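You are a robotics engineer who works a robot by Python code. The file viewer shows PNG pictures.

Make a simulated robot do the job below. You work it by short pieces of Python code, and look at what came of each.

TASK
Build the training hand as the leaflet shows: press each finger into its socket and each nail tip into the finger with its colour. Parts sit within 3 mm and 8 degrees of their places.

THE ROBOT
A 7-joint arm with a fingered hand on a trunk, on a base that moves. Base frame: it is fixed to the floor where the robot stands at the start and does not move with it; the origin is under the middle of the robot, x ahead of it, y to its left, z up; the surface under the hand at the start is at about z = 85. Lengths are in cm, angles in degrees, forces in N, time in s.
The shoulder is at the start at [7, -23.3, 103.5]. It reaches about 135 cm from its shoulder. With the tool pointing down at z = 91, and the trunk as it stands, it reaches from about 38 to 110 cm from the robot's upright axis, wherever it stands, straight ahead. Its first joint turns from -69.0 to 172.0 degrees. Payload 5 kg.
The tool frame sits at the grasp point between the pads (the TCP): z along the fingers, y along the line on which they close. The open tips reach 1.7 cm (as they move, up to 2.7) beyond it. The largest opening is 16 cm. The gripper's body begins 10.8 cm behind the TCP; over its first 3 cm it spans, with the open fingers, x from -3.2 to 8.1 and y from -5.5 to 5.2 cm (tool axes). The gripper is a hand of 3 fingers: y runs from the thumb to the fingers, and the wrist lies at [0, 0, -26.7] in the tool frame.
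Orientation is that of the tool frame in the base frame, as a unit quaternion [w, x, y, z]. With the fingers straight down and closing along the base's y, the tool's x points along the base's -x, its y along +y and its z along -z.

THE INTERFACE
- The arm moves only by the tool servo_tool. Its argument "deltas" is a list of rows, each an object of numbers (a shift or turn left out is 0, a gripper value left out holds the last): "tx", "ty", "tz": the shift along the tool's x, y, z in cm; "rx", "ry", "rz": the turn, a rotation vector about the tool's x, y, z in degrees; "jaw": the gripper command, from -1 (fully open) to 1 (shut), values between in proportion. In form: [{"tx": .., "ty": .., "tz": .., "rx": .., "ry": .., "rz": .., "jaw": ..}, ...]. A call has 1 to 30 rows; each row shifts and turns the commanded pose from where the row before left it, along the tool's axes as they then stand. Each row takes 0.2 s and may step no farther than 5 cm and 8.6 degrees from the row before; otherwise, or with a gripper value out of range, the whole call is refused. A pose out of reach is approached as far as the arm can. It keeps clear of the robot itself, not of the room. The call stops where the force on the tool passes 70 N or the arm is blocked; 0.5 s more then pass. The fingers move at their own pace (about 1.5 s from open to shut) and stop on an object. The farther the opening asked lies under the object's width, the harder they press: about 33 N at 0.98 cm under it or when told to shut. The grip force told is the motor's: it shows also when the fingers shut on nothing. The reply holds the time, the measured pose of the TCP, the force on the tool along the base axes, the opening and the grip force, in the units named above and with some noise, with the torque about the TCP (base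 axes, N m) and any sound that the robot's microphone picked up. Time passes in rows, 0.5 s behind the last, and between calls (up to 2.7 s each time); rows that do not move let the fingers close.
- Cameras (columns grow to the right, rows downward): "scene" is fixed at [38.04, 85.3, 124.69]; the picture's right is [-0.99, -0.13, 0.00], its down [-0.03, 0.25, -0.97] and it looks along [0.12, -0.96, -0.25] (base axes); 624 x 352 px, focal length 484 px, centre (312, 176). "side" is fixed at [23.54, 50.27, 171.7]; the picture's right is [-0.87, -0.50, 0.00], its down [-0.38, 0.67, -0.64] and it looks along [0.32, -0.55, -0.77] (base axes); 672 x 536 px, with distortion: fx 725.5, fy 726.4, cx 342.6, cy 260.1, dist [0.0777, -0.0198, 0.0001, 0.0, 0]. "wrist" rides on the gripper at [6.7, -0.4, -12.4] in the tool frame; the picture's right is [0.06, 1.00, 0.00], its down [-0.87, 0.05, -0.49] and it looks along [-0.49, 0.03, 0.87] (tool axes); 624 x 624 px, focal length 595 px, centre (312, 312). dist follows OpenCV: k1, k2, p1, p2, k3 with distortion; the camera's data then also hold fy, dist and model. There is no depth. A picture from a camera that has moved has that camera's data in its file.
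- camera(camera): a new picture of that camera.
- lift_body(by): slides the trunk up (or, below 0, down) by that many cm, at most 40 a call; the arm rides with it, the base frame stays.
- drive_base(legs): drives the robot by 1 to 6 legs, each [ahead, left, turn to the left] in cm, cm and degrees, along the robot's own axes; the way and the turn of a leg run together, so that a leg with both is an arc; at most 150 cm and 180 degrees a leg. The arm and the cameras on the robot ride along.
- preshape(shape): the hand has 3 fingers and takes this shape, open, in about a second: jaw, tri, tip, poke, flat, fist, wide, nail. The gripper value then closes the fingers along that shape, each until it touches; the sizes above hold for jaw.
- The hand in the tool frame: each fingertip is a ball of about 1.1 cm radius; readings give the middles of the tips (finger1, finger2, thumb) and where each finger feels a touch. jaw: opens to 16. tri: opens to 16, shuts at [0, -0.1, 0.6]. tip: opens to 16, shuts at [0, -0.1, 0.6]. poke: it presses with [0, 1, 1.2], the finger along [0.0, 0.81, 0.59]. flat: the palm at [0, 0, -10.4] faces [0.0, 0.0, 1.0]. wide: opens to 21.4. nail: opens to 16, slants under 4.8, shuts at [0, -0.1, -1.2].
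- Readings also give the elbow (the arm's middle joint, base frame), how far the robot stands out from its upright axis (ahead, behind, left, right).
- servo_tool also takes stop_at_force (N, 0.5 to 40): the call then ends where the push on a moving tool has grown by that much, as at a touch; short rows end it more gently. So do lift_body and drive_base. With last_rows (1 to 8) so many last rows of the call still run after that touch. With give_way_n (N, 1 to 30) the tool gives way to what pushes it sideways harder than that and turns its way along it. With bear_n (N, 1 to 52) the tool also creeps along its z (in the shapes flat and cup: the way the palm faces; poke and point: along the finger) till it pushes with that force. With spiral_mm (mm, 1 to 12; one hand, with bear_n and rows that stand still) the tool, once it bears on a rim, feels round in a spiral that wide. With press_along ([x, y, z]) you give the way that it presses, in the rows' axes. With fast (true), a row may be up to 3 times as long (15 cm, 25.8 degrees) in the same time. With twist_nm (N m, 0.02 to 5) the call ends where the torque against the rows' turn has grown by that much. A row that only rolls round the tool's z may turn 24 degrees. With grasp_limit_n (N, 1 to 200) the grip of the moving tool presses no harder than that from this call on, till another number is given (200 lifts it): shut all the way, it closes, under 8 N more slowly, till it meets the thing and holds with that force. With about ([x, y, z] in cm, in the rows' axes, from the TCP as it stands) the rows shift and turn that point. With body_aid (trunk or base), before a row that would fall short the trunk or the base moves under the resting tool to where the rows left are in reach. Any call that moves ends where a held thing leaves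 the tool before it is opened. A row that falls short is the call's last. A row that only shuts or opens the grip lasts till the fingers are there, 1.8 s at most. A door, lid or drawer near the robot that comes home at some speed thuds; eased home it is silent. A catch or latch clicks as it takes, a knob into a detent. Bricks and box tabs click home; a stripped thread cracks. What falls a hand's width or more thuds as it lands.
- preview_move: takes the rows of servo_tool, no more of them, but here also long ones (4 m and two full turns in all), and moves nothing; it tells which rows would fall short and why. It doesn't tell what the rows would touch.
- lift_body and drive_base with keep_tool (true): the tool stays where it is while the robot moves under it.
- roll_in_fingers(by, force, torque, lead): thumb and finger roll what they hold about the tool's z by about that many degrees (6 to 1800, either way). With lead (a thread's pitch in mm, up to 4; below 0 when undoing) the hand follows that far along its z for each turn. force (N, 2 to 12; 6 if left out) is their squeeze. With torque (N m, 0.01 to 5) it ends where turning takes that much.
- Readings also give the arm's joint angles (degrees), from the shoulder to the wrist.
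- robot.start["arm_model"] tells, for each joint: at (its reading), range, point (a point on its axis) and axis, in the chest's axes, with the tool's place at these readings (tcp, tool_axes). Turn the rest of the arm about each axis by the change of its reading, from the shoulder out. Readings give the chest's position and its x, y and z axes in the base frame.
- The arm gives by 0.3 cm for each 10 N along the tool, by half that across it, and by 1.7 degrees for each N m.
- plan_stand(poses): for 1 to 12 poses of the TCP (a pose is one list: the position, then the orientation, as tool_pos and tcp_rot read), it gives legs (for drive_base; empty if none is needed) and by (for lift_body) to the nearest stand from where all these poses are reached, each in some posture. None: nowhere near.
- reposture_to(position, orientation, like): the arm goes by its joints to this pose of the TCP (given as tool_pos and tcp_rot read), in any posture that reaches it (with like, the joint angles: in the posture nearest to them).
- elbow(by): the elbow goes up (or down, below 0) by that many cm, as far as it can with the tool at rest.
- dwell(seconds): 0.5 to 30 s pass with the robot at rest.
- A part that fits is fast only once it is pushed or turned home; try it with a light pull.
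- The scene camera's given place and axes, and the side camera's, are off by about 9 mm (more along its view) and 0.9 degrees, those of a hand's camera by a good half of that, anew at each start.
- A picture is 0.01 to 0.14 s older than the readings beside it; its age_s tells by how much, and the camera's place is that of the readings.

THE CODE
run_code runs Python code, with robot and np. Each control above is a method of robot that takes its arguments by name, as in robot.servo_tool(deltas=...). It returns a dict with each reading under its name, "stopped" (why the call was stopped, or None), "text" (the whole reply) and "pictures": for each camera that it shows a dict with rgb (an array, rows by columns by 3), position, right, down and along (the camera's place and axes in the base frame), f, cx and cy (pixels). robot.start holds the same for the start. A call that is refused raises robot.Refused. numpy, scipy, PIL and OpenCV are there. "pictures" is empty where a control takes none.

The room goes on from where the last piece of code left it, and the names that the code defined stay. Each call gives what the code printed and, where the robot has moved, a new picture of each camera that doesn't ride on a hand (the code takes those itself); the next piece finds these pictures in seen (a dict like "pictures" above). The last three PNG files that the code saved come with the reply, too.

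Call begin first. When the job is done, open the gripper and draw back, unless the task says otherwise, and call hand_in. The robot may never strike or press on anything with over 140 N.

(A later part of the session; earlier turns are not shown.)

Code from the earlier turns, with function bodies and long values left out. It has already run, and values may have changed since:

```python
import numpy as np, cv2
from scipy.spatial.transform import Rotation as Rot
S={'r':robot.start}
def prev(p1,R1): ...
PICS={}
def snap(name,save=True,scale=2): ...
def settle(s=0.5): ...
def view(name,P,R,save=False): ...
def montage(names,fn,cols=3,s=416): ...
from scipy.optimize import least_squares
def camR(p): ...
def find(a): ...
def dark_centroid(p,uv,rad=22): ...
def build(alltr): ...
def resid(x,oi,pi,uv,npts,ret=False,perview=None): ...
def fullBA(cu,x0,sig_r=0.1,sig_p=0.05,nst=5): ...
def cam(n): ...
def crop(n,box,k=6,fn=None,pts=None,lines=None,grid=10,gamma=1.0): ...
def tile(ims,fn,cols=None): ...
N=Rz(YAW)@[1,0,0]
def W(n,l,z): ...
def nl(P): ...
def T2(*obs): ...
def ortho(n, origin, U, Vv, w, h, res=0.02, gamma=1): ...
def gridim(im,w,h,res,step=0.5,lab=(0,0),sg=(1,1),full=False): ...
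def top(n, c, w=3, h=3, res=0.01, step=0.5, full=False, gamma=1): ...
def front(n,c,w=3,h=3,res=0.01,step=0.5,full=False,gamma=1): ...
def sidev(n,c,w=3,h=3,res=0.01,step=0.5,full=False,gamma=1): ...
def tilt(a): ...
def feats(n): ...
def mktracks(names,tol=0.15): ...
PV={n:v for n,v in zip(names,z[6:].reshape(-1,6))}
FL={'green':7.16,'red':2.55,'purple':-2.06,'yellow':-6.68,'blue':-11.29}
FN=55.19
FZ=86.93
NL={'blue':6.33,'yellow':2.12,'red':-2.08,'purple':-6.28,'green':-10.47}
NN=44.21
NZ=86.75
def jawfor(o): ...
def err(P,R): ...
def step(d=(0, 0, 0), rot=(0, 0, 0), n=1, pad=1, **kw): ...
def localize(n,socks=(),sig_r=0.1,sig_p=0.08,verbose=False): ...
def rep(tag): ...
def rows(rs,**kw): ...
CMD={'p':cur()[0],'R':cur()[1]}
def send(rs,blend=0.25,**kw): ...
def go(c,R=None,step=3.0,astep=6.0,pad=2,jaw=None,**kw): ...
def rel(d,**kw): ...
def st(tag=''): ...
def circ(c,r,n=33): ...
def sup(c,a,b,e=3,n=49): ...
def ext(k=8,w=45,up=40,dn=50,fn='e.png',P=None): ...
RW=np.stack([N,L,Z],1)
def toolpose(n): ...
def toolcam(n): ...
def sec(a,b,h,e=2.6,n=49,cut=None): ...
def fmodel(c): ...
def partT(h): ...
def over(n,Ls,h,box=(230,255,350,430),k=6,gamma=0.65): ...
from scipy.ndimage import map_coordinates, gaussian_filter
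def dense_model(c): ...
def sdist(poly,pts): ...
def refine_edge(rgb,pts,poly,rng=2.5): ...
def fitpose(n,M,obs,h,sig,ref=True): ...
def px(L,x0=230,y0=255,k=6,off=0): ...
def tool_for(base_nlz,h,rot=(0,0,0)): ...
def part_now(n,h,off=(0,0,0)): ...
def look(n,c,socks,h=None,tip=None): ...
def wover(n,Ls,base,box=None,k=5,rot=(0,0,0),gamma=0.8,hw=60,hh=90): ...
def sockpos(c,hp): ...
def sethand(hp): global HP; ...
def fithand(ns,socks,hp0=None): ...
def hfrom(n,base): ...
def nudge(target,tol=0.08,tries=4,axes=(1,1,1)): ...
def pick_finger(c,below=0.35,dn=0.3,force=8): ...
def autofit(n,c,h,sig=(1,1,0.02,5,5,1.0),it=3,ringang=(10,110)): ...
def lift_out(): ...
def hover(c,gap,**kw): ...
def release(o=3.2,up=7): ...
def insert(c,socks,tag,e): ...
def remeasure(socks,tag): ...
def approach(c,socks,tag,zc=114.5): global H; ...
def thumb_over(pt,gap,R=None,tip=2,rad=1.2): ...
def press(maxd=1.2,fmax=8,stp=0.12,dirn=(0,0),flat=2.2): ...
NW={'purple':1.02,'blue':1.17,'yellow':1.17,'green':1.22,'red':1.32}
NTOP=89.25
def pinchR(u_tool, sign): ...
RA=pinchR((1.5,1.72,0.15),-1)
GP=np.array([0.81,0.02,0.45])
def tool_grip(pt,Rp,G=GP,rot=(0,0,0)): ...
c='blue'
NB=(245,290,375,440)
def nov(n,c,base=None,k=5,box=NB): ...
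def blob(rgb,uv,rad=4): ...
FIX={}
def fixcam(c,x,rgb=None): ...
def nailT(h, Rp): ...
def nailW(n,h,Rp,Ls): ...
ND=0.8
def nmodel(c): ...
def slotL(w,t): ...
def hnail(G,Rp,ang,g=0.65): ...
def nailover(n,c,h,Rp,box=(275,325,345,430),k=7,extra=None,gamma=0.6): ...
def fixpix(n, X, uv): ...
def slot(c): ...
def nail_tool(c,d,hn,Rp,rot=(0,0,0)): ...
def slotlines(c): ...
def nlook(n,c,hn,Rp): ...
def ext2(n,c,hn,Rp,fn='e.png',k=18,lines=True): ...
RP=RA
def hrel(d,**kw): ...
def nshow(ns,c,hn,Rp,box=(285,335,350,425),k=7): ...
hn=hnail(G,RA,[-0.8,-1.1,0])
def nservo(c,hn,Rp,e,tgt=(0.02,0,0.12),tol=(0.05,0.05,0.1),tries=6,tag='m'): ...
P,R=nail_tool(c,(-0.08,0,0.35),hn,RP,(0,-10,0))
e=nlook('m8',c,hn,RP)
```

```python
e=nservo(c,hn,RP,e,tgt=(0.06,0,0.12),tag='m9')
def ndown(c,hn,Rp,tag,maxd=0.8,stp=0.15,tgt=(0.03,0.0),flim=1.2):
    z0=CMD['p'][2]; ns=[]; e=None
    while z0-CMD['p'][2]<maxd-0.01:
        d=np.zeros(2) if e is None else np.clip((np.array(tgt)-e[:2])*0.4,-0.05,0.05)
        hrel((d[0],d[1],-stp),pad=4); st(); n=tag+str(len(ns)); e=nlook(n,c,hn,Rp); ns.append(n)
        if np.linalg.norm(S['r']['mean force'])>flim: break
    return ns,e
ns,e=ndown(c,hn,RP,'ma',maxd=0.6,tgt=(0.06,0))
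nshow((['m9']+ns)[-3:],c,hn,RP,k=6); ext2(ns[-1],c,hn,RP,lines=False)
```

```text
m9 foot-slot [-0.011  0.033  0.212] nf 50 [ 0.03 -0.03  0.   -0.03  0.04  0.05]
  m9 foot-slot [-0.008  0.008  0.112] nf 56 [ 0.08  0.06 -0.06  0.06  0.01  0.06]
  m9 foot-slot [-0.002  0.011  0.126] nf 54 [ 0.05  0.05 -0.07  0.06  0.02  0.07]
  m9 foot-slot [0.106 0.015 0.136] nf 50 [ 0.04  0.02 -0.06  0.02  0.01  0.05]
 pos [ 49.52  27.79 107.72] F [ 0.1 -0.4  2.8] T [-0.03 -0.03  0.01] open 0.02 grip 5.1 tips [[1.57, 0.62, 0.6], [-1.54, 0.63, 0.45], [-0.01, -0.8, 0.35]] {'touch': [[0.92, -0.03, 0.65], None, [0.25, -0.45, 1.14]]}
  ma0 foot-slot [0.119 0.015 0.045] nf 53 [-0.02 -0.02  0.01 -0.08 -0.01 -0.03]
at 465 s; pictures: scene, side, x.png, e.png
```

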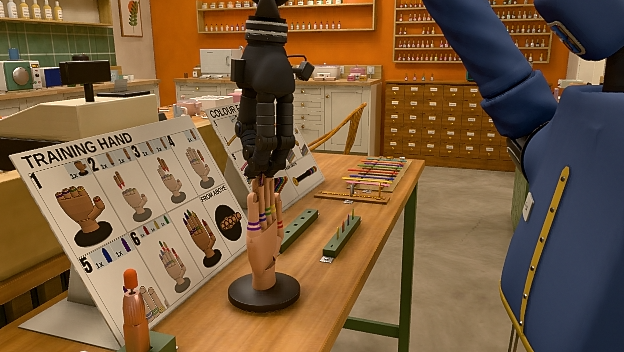

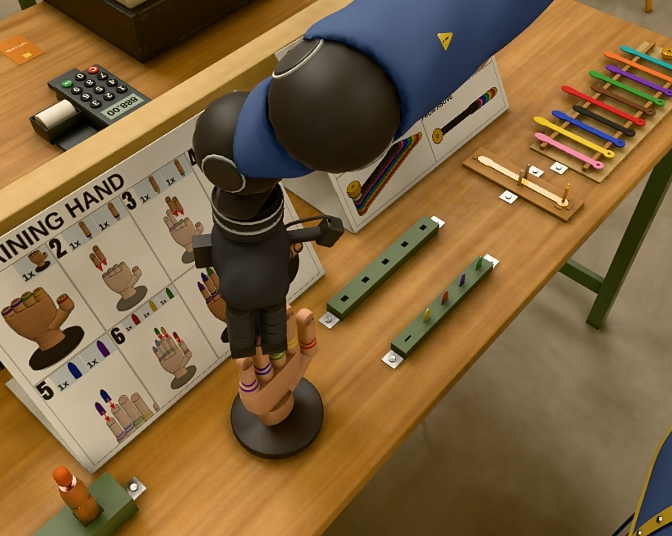

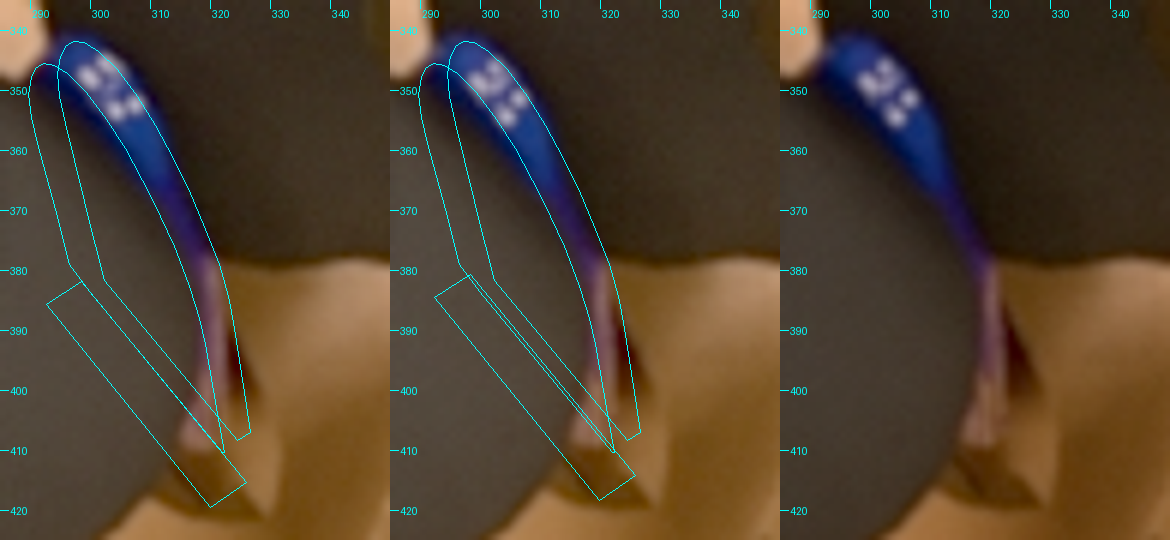

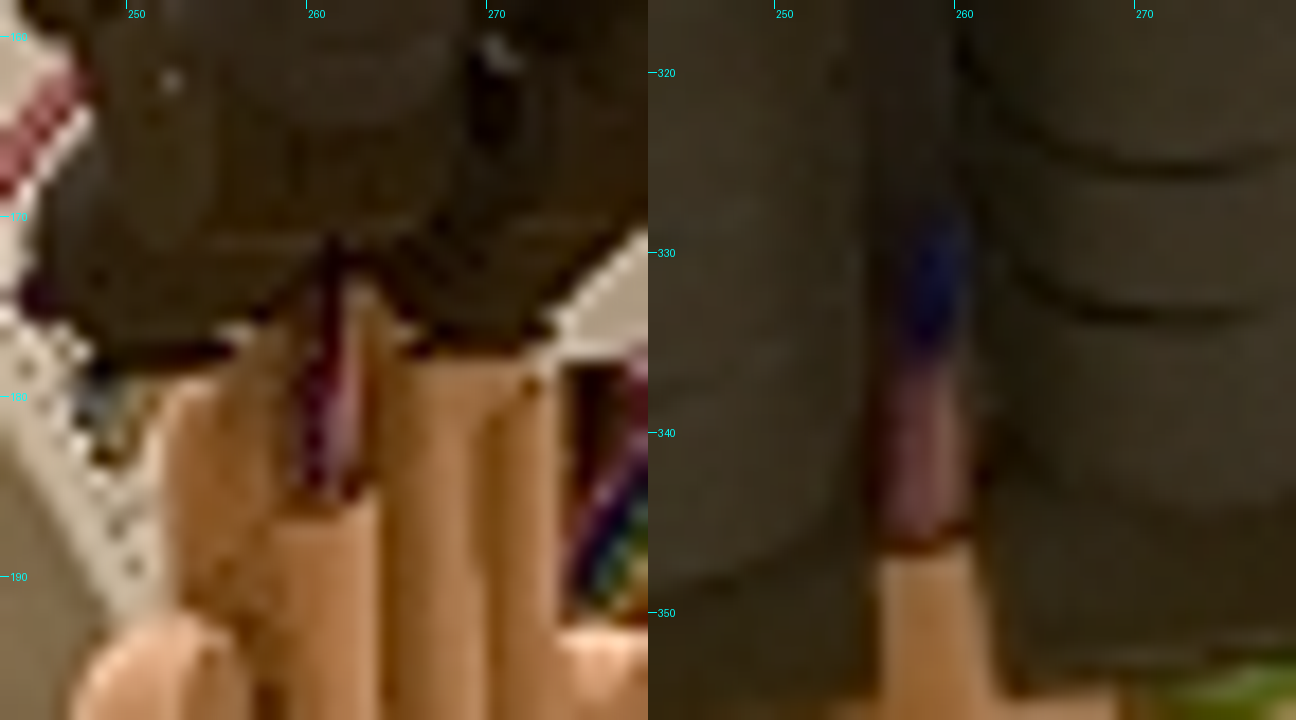

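```python
hrel((-0.15,0,1.2),step=0.2); hrel((-0.5,0,4),step=1); st()
# edge-based locator for the rack area
def rect(n0,n1,l0,l1,z): 
    P=[W(n0,l0,z),W(n1,l0,z),W(n1,l1,z),W(n0,l1,z)]; return [(P[i],P[(i+1)%4]) for i in range(4)]
EDG=rect(42.935,45.48,-12.53,8.395,86.75)+rect(53.715,56.67,-13.51,9.35,86.93)
for k in FL: EDG+=rect(FN-0.38,FN+0.38,FL[k]-0.53,FL[k]+0.53,FZ)
SLE={k:rect(NN-0.125,NN+0.125,NL[k]-NW[k]/2-0.06,NL[k]+NW[k]/2+0.06,NZ) for k in NL}
def handmask(rgb):
    f=rgb.astype(float); mx=f.max(2); mn=f.min(2)
    m=((mx<95)&(f[...,0]>=f[...,1]-2)&(f[...,2]>0.3*mx))|(mx<30)
    m=cv2.morphologyEx(m.astype(np.uint8),cv2.MORPH_OPEN,np.ones((15,15),np.uint8))
    return cv2.dilate(m,np.ones((17,17),np.uint8))>0
def eloc(n,empty=(),verbose=False):
    PV.pop(n,None); rgb=PICS[n]['rgb']; hm=handmask(rgb); im=cv2.GaussianBlur(rgb.astype(np.float32),(0,0),0.7)
    E=EDG+[e for k in empty for e in SLE[k]]; X=[];T=[];Wt=[]
    for j,(a,b) in enumerate(E):
        Ln=np.linalg.norm(b-a); k=max(1,int(Ln/(0.5 if Ln>3 else 0.2)))
        for s in (np.arange(k)+0.5)/k: X.append(a+s*(b-a)); T.append((b-a)/Ln); Wt.append(0.4 if Ln>3 else 1)
    X=np.array(X);T=np.array(T);Wt=np.array(Wt); v=np.zeros(6); p0=cam(n); R0=camR(p0)
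    def pr(v,X):
        R=R0@Rot.from_rotvec(v[:3],degrees=True).as_matrix(); Xc=(X-p0['position']-v[3:])@R; return 312+594.7*Xc[:,:2]/Xc[:,2:]
    for rng in (8,4,2.5):
        q=pr(v,X); t=pr(v,X+0.01*T)-q; t/=np.linalg.norm(t,axis=1,keepdims=True); nr=np.c_[-t[:,1],t[:,0]]
        ok=(q>12).all(1)&(q<612).all(1); ok[ok]=~hm[q[ok,1].astype(int),q[ok,0].astype(int)]
        if rng>4: ok&=np.array([abs(nl(x)[0]-NN)>0.3 or abs(nl(x)[1]+2)>10 for x in X])
        s=np.arange(-rng,rng+.01,0.25); G=q[ok,None,:]+s[None,:,None]*nr[ok,None,:]-0.5
        prof=np.stack([map_coordinates(im[...,k],[G[...,1],G[...,0]],order=1) for k in range(3)],-1)
        g=np.linalg.norm(np.gradient(prof,axis=1),axis=2); j=g.argmax(1); good=g.max(1)>1.0
        tg=(q[ok]+s[j][:,None]*nr[ok])[good]; Xo=X[ok][good]; no=nr[ok][good]; wo=Wt[ok][good]
        sol=least_squares(lambda v:np.r_[((pr(v,Xo)-tg)*no).sum(1)/0.5*wo,v[:3]/0.07,v[3:]/0.08],v,loss='soft_l1'); v=sol.x
    PV[n]=v
    if verbose: print('eloc',n,len(Xo),np.round(v,3),np.round(np.median(np.abs(sol.fun[:-6]/wo))*0.5,2))
for n in ['n0','n1','n3']: eloc(n,verbose=True)
for n in ['n5','n6','n7']: eloc(n,['blue'],verbose=True)
tile([crop(n,(200,230,480,600),2,lines=[list(e) for e in EDG+SLE['blue']],gamma=0.7) for n in ['n1','n6','n7']],'x.png')
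```

```text
pos [ 48.88  27.89 112.85] F [-0.5 -0.1  0.3] T [0.02 0.04 0.02] open 0.02 grip 5.2 tips [[1.57, 0.62, 0.6], [-1.54, 0.63, 0.45], [-0.01, -0.8, 0.35]] {'touch': [[0.93, -0.03, 0.48], None, [0.44, -0.01, 0.44]]}
eloc n0 39 [ 0.001  0.    -0.009  0.03   0.004 -0.084] 0.4
eloc n1 42 [-0.035  0.012  0.316  0.046 -0.038 -0.16 ] 0.26
eloc n3 34 [ 0.002  0.028  0.025  0.012 -0.106 -0.155] 0.44
eloc n5 38 [ 0.005  0.047  0.04   0.084 -0.076  0.007] 0.24
eloc n6 32 [ 0.009 -0.015  0.004  0.002  0.195 -0.056] 0.18
eloc n7 66 [-0.013  0.006 -0.069  0.014 -0.112 -0.208] 0.27
at 468 s; pictures: scene, side, x.png
```

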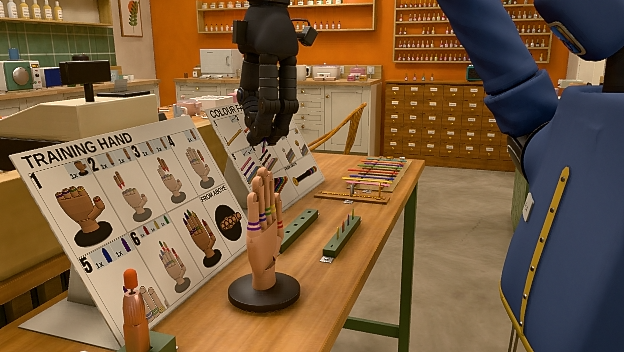

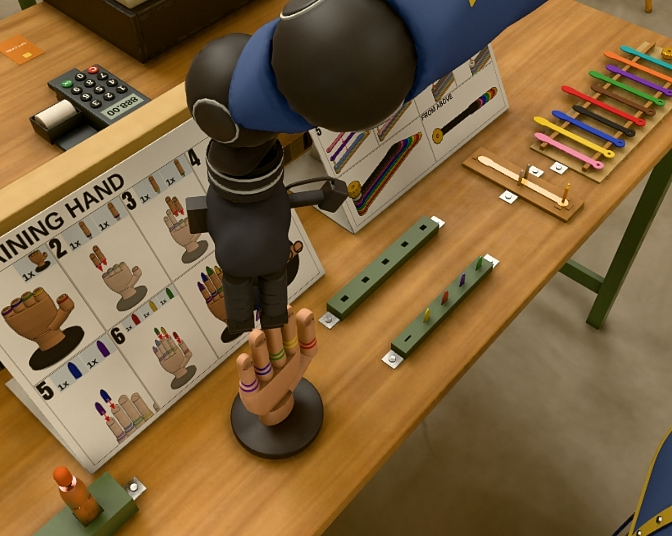

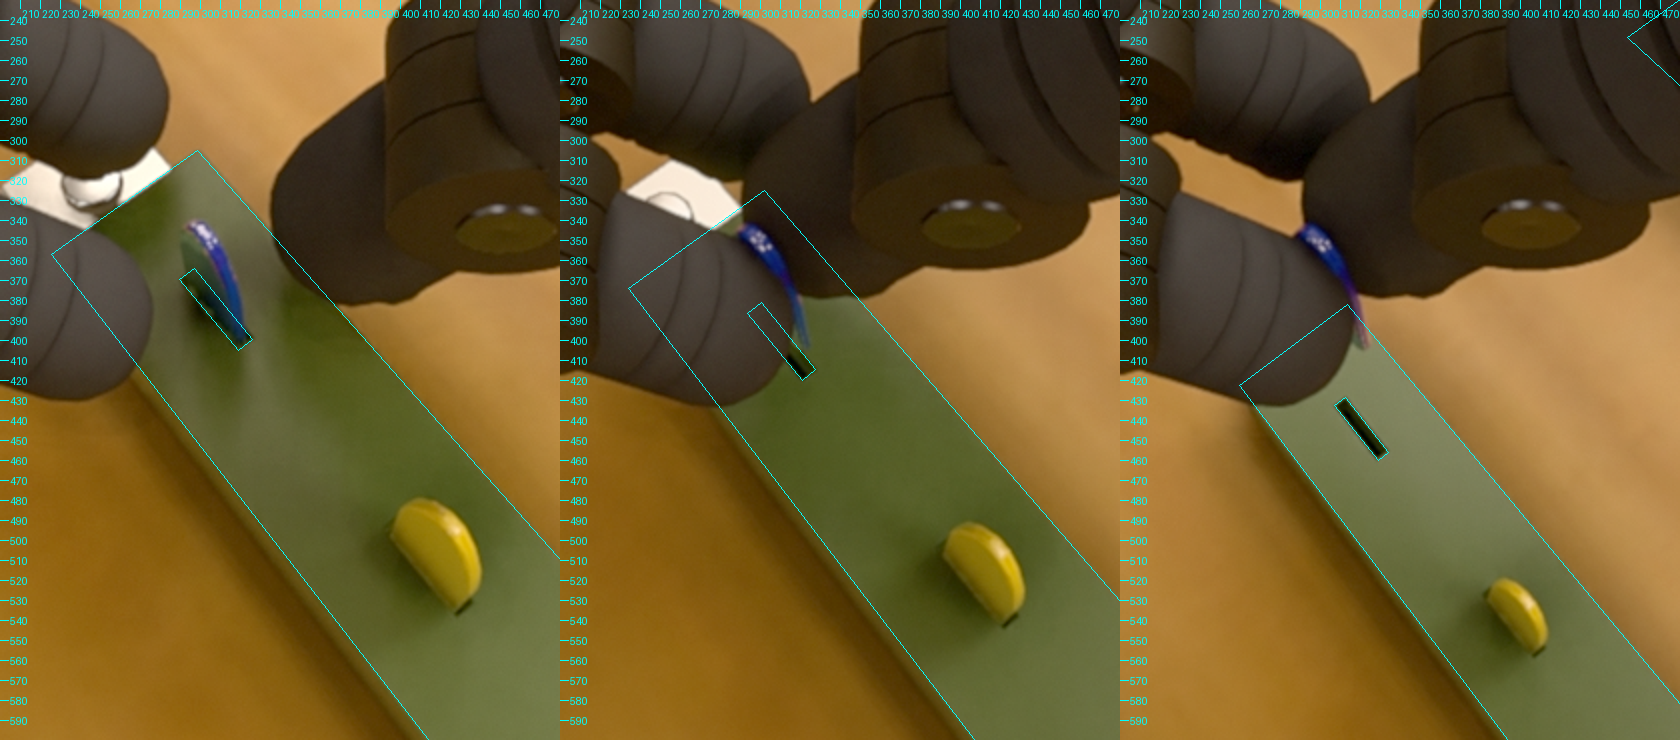

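```python
def rack_tool(c,d,hn,Rp):
    p,R=nailT(hn,Rp); foot=p+R@[0,0,-ND]; Rt=RW@R.T
    return nl(W(NN+d[0],NL[c]+d[1],NZ+d[2])-Rt@foot),Rt
EMPTY=['blue']
def rlook(n,c,hn,Rp):
    snap(n,False); eloc(n,EMPTY)
    e=nl(nailW(n,hn,Rp,[np.array([[0,0,-ND]])])[0][0])-[NN,NL[c],NZ]
    print(' ',n,'foot-slot',np.round(e,3),np.round(PV[n],2)); return e
def rshow(ns,c,hn,Rp,box=(285,335,350,430),k=7):
    tile([nailover(n,c,hn,Rp,extra=[list(e) for e in SLE[c]],box=box,k=k) for n in ns]+[crop(ns[-1],box,k,gamma=0.7)],'x.png')
P,R=rack_tool(c,(0,0,6),hn,RP); go([P[0],P[1],112],R); go(P,R)
P,R=rack_tool(c,(0,0,0.6),hn,RP); go(P,R,step=1.0); st()
e=rlook('k0',c,hn,RP); rshow(['k0'],c,hn,RP)
```

```text
pos [44.66  6.8  90.5 ] F [ 0.3  0.4 -0.4] T [-0.    0.02  0.  ] open 0.02 grip 5.4 tips [[1.57, 0.62, 0.6], [-1.54, 0.63, 0.45], [-0.01, -0.8, 0.35]] {'touch': [[0.92, -0.03, 0.48], None, [0.27, -0.08, 0.51]]}
  k0 foot-slot [-0.063  0.006  0.34 ] [ 0.   -0.03 -0.02  0.07  0.08 -0.23]
at 474 s; pictures: scene, side, x.png
```

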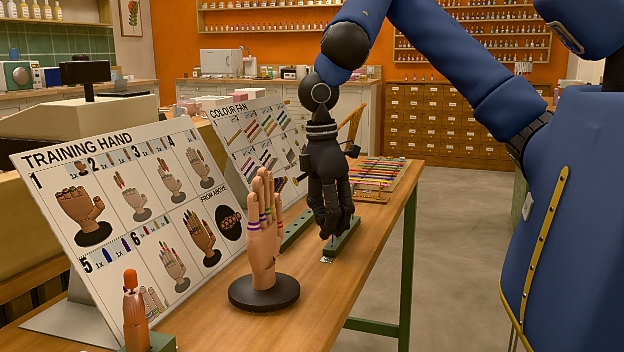

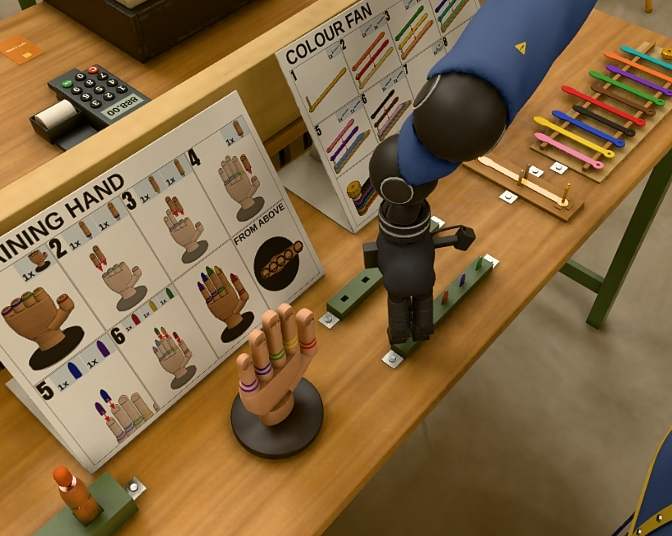

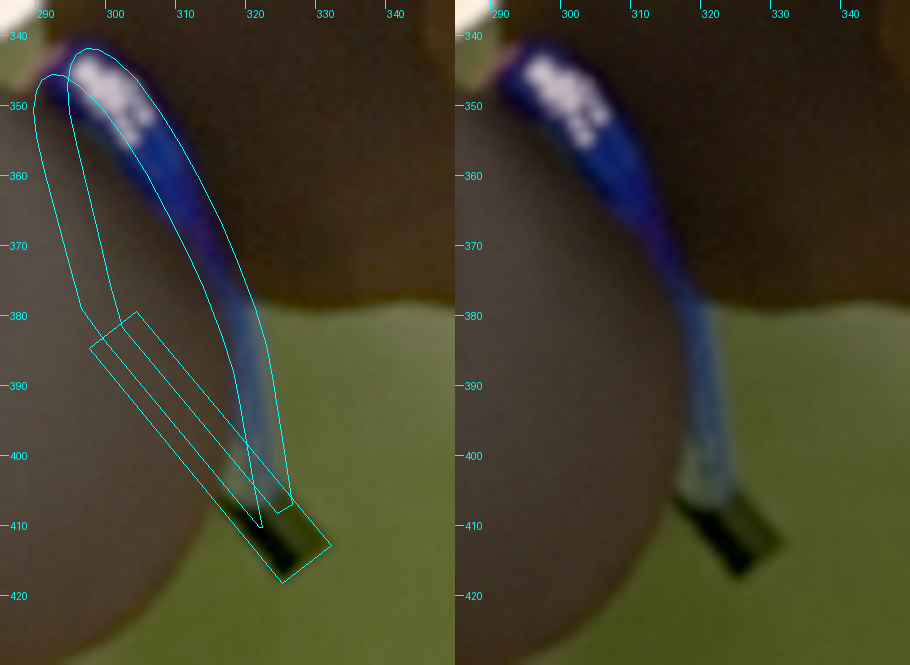

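```python
EDG[:4]=rect(42.923,45.492,-12.53,8.395,86.75)
e=rlook('k0',c,hn,RP)
def rservo(c,hn,Rp,e,tgt=(0,0,0.12),tol=(0.05,0.05,0.12),tries=8,tag='k'):
    for i in range(tries):
        d=np.array(tgt)-e
        if (np.abs(d)<tol).all(): break
        rel(d*np.array([0.7,0.7,0.7]),step=0.15); e=rlook(tag,c,hn,Rp)
    return e
e=rservo(c,hn,RP,e,tag='k1')
rshow(['k1'],c,hn,RP)
```

```text
k0 foot-slot [-0.08  -0.047  0.474] [-0.01 -0.    0.02  0.04  0.04 -0.09]
  k1 foot-slot [0.093 0.012 0.227] [ 0.    0.    0.02  0.04  0.04 -0.28]
  k1 foot-slot [-0.049  0.049  0.159] [-0.02 -0.01  0.03  0.01  0.09 -0.32]
at 476 s; pictures: scene, side, x.png
```

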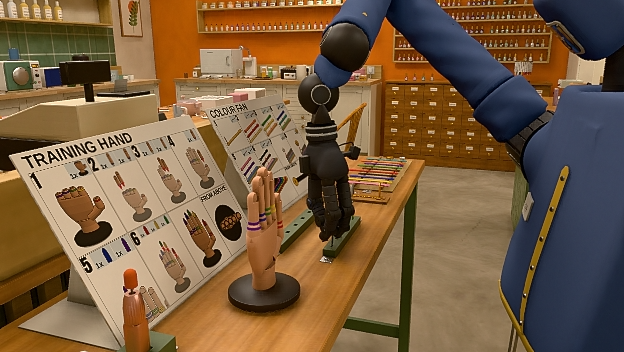

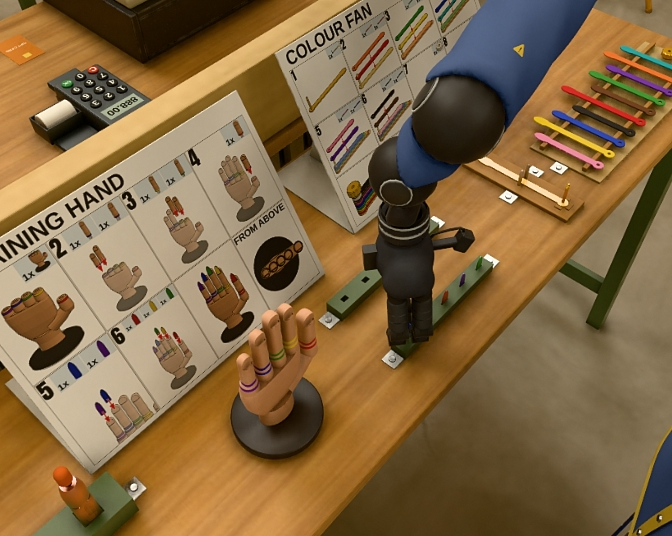

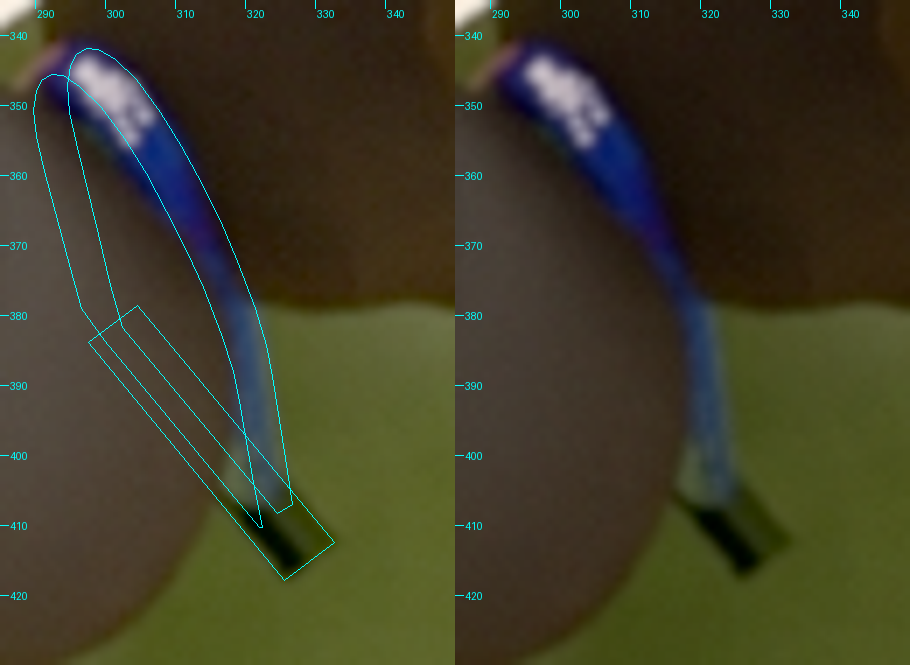

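```python
def eloc(n,empty=(),verbose=False):
    PV.pop(n,None); rgb=PICS[n]['rgb']; hm=handmask(rgb); im=cv2.GaussianBlur(rgb.astype(np.float32),(0,0),0.7)
    E=EDG+[e for k in empty for e in SLE[k]]; X=[];T=[];Wt=[]
    for j,(a,b) in enumerate(E):
        Ln=np.linalg.norm(b-a); k=max(1,int(Ln/(0.5 if Ln>3 else 0.2 if Ln>0.5 else 0.06)))
        for s in (np.arange(k)+0.5)/k: X.append(a+s*(b-a)); T.append((b-a)/Ln); Wt.append(0.3 if Ln>3 else 1)
    X=np.array(X);T=np.array(T);Wt=np.array(Wt); v=np.zeros(5); p0=cam(n); R0=camR(p0)
    def pr(v,X):
        R=R0@Rot.from_rotvec(v[:3],degrees=True).as_matrix(); Xc=(X-p0['position']-np.r_[v[3:],0])@R; return 312+594.7*Xc[:,:2]/Xc[:,2:]
    for rng in (8,4,2.5):
        q=pr(v,X); t=pr(v,X+0.01*T)-q; t/=np.linalg.norm(t,axis=1,keepdims=True); nr=np.c_[-t[:,1],t[:,0]]
        ok=(q>12).all(1)&(q<612).all(1); ok[ok]=~hm[q[ok,1].astype(int),q[ok,0].astype(int)]
        if rng>4: ok&=np.array([abs(nl(x)[0]-NN)>0.3 or abs(nl(x)[1]+2)>10 or abs(t_@N)>0.9 for x,t_ in zip(X,T)])
        s=np.arange(-rng,rng+.01,0.25); G=q[ok,None,:]+s[None,:,None]*nr[ok,None,:]-0.5
        prof=np.stack([map_coordinates(im[...,k],[G[...,1],G[...,0]],order=1) for k in range(3)],-1)
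        g=np.linalg.norm(np.gradient(prof,axis=1),axis=2); j=g.argmax(1); good=g.max(1)>1.0
        tg=(q[ok]+s[j][:,None]*nr[ok])[good]; Xo=X[ok][good]; no=nr[ok][good]; wo=Wt[ok][good]
        sol=least_squares(lambda v:np.r_[((pr(v,Xo)-tg)*no).sum(1)/0.5*wo,v[:3]/0.05,v[3:]/0.1],v,loss='soft_l1'); v=sol.x
    PV[n]=np.r_[v,0]
    if verbose: print('eloc',n,len(Xo),np.round(v,3))
e=rlook('k1',c,hn,RP)
e=rservo(c,hn,RP,e,tgt=(0,0,0.15),tol=(0.045,0.05,0.1),tag='k2')
rshow(['k1','k2'],c,hn,RP)
p=fixcam('scene',FIX['scene'],robot.camera(camera='scene')['pictures']['scene']['rgb']); crop(p,(315,220,350,255),20,'e.png',pts=[W(NN,NL[c],NZ)],gamma=0.7)
```

```text
k1 foot-slot [-0.09  -0.031  0.472] [-0.06  0.    0.42 -0.03  0.02  0.  ]
  k2 foot-slot [ 0.019 -0.077  0.32 ] [-0.04  0.01  0.42 -0.01 -0.1   0.  ]
  k2 foot-slot [0.028 0.055 0.067] [-0.01  0.01  0.54  0.1  -0.    0.  ]
  k2 foot-slot [ 0.005 -0.03  -0.03 ] [-0.05  0.    0.16 -0.08 -0.08  0.  ]
  k2 foot-slot [-0.052 -0.029  0.165] [-0.04  0.01  0.28 -0.1  -0.05  0.  ]
  k2 foot-slot [0.007 0.113 0.046] [-0.03  0.    0.14 -0.07  0.03  0.  ]
  k2 foot-slot [ 0.024 -0.035  0.292] [-0.03  0.01  0.37 -0.    0.03  0.  ]
  k2 foot-slot [ 0.01  -0.009  0.072] [-0.01  0.01  0.03  0.07 -0.09  0.  ]
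at 481 s; pictures: scene, side, x.png, e.png
```

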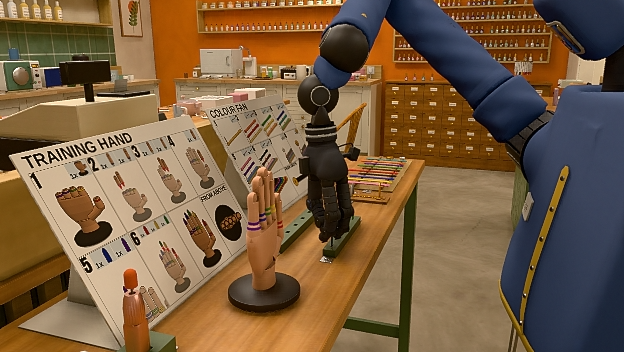

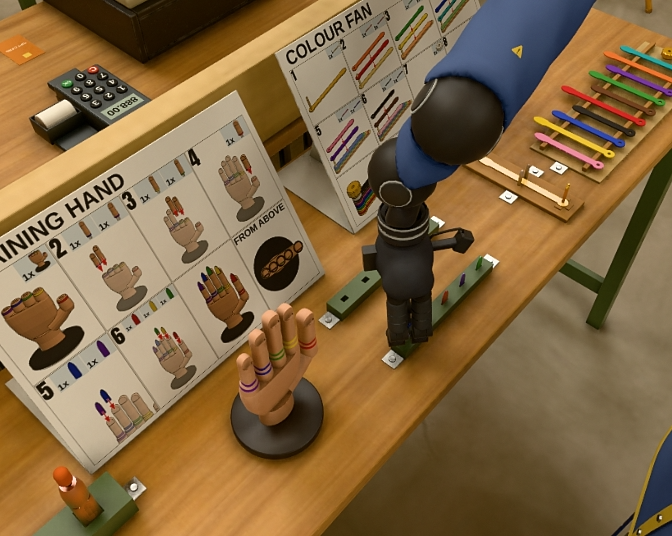

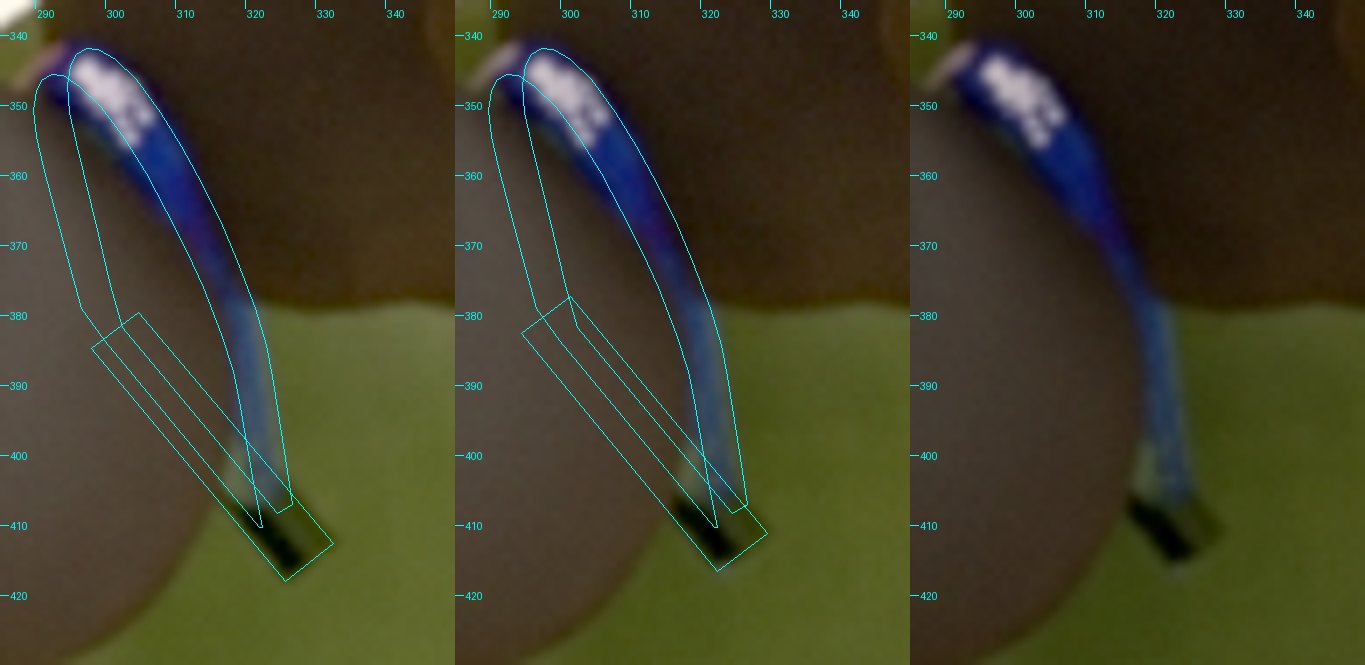

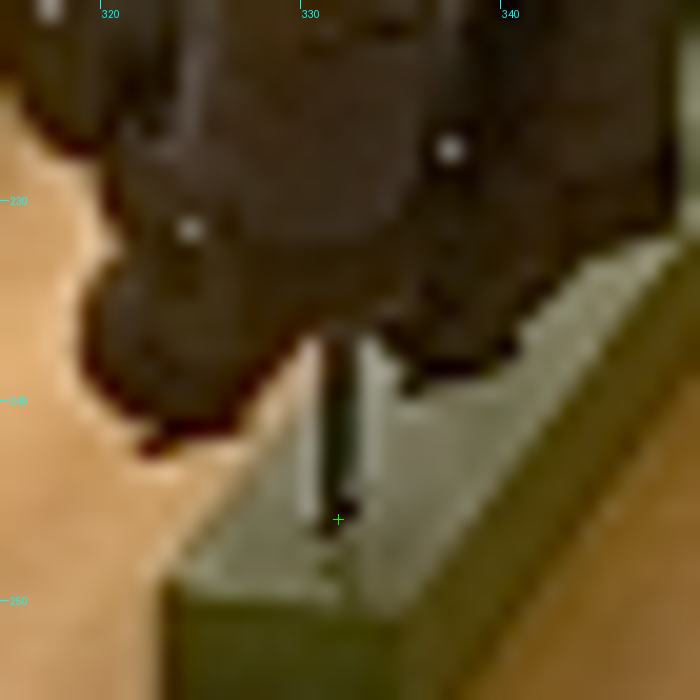

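```python
rel((0,0,-0.45),step=0.12,pad=3); st(); e=rlook('k3',c,hn,RP)
rshow(['k2','k3'],c,hn,RP)
```

```text
pos [44.66  6.81 89.54] F [ 0.1 -0.4  0.3] T [-0.01  0.01  0.03] open 0.02 grip 4.7 tips [[1.57, 0.62, 0.6], [-1.54, 0.63, 0.45], [-0.01, -0.8, 0.35]] {'touch': [[0.91, -0.02, 0.52], None, [0.31, -0.09, 0.58]]}
  k3 foot-slot [-0.043  0.018 -0.346] [-0.03  0.    0.08 -0.08  0.02  0.  ]
at 483 s; pictures: scene, side, x.png
```

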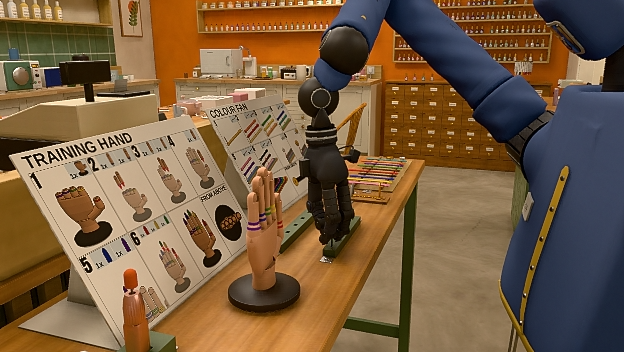

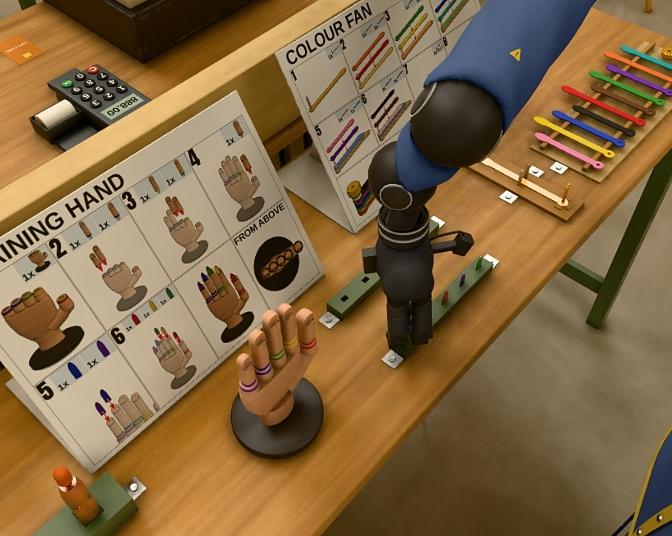

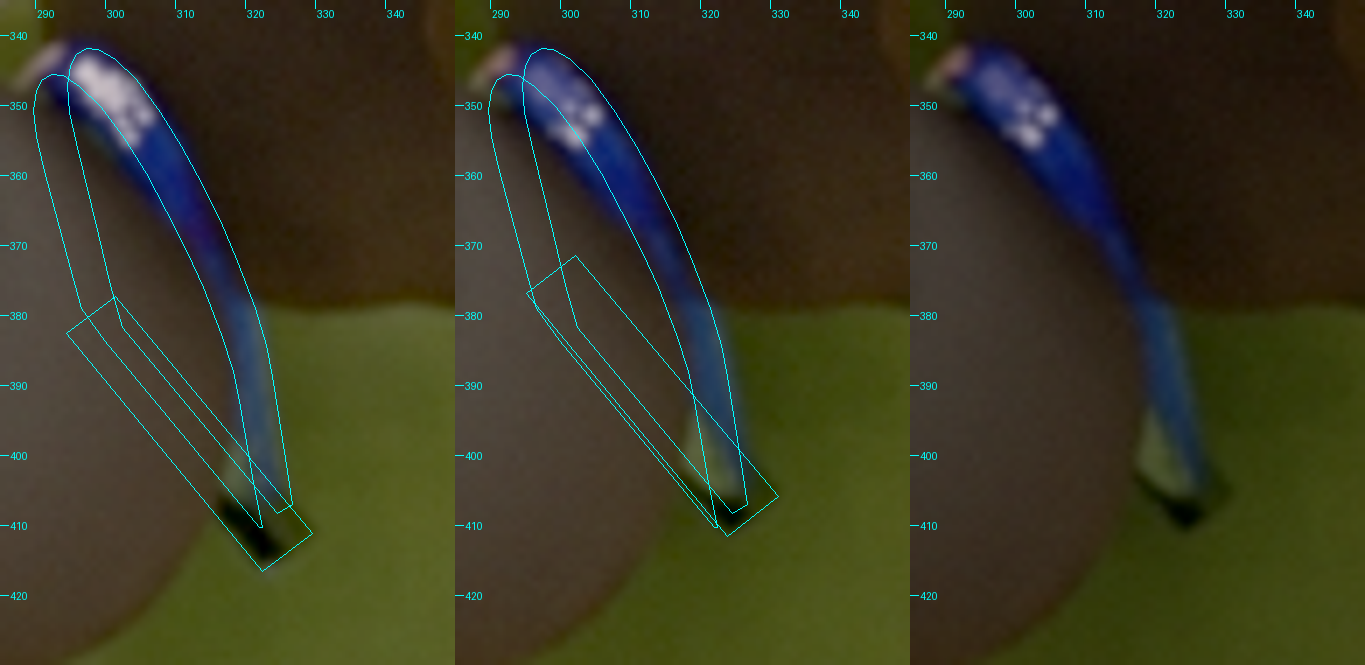

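```python
rel((0.04,0,-0.05))
send([{'jaw':jawfor(0.45)},{},{}]); st(); snap('k4',False); eloc('k4')
send([{'jaw':jawfor(1.3)},{},{}]); rel((0,0,2),step=0.5); snap('k5',False); eloc('k5')
tile([wover(n,nmodel(c),(NN,NL[c],NZ),k=6,hw=45,hh=60,gamma=0.6) for n in ['k4','k5']],'x.png')
p=fixcam('scene',FIX['scene'],robot.camera(camera='scene')['pictures']['scene']['rgb']); crop(p,(315,215,350,255),20,'e.png',pts=[W(NN,NL[c],NZ),W(NN,NL[c],NTOP)],gamma=0.7)
```

```text
pos [44.66  6.81 89.53] F [ 0.  -0.1  0.2] T [-0.01 -0.02 -0.01] open 0.48 grip 0.0 tips [[1.52, 1.24, 0.61], [-1.51, 1.16, 0.58], [-0.06, -1.39, 0.33]] {}
at 487 s; pictures: scene, side, x.png, e.png
```

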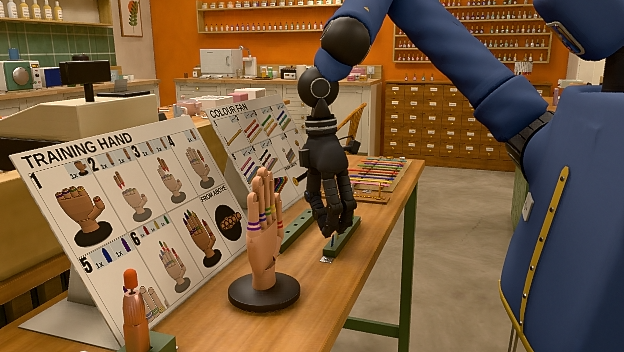

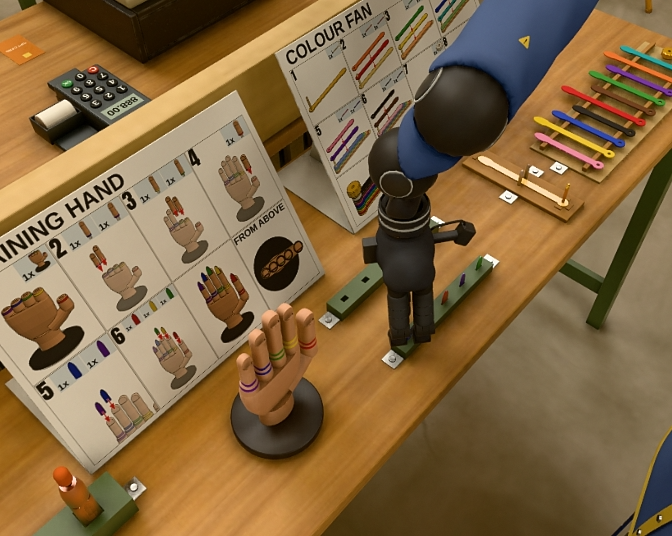

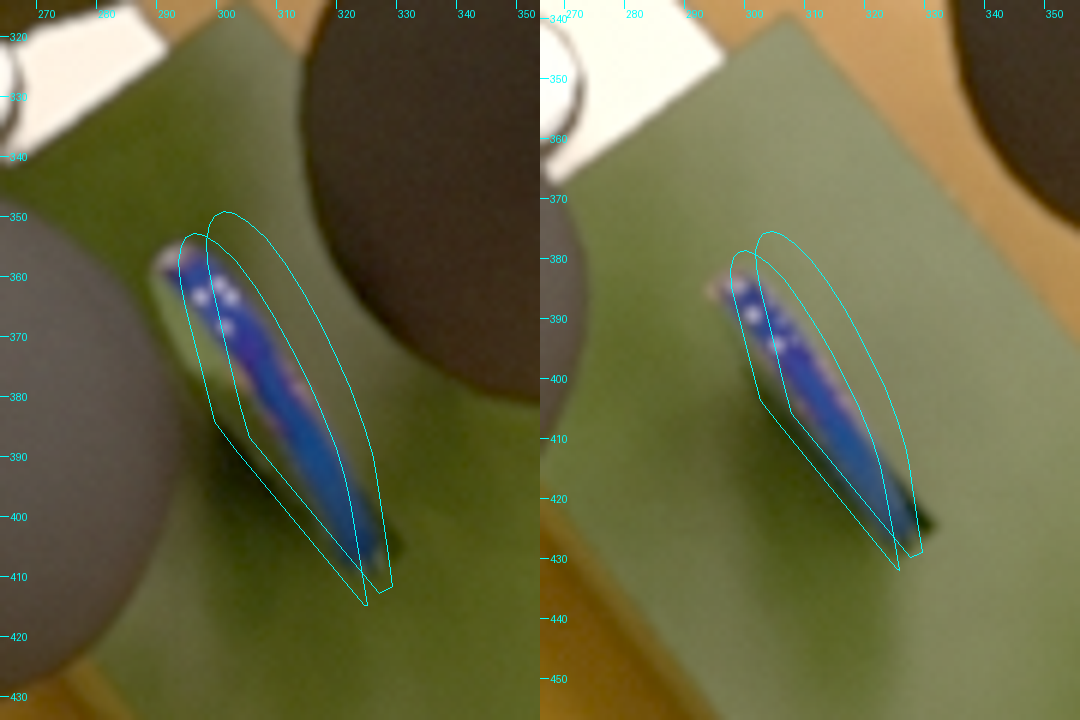

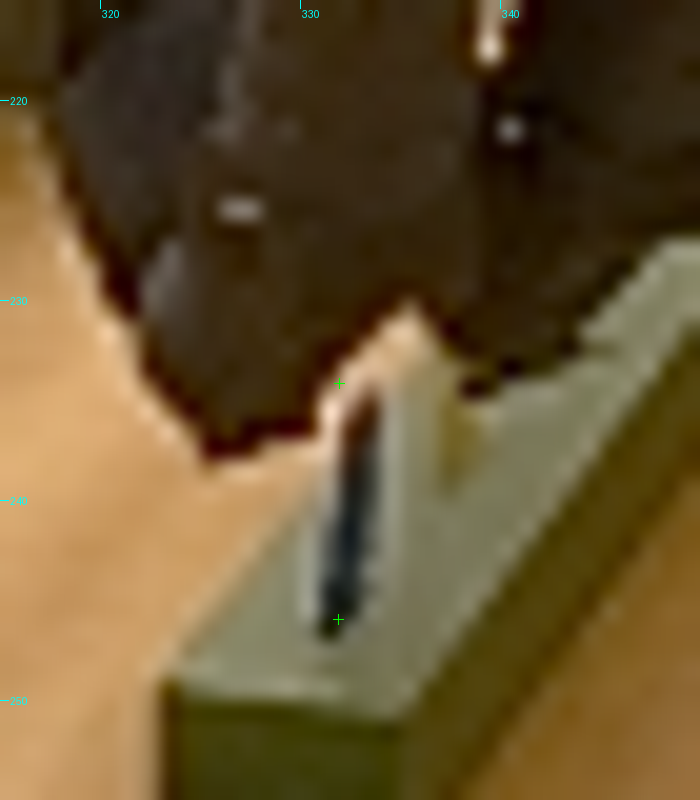

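```python
def RN(Rp,ang): return Rp@Rot.from_rotvec(ang,degrees=True).as_matrix()
RA2=RN(RN(RA,[0,-1.1,0]),[3,0,0]); G2=GP+RA@[0.02,0,0]
def pick_nail(c,Rp,G,g=0.35,o=1.3,dn=0.0,tag='u',high=True):
    P,R=tool_grip((NN+dn,NL[c],NTOP-g),Rp,G)
    if high: go(P+[0,0,8],R,jaw=jawfor(o))
    go(P+[0,0,2],R,step=1.5,jaw=jawfor(o)); nudge(P+[0,0,2],0.1,2)
    go(P,R,step=0.5,stop_at_force=3)
    for i in range(8):
        snap(tag+'0',False); eloc(tag+'0',[k for k in EMPTY if k!=c]); e=nl(toolpose(tag+'0')[0])-P; print('  tool err',np.round(e,3))
        if (np.abs(e)<[0.06,0.07,0.07]).all(): break
        rel(-0.7*e)
    st(); return P,R
P,R=pick_nail(c,RA2,G2,g=0.33,dn=-0.04,high=False)
send([{'jaw':jawfor(0.45)},{},{}]); snap('u1',False); PV['u1']=PV['u0']
tile([wover(n,nmodel(c),(NN,NL[c],NZ),box=NB,k=5,gamma=0.6) for n in ['u0','u1']],'x.png')
```

```text
tool err [0.107 0.027 0.012]
  tool err [-0.04   0.093 -0.035]
  tool err [ 0.041  0.035 -0.186]
  tool err [-0.001  0.014  0.086]
  tool err [-0.006  0.008  0.075]
  tool err [-0.012 -0.14   0.049]
  tool err [ 0.051  0.017 -0.014]
 pos [44.77  6.97 89.35] F [ 0.6 -0.  -0.2] T [ 0.   -0.02 -0.01] open 1.41 grip 0.0 tips [[1.48, 1.69, 0.65], [-1.57, 1.72, 0.75], [0.02, -1.9, 0.36]] {}
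at 495 s; pictures: scene, side, x.png
```

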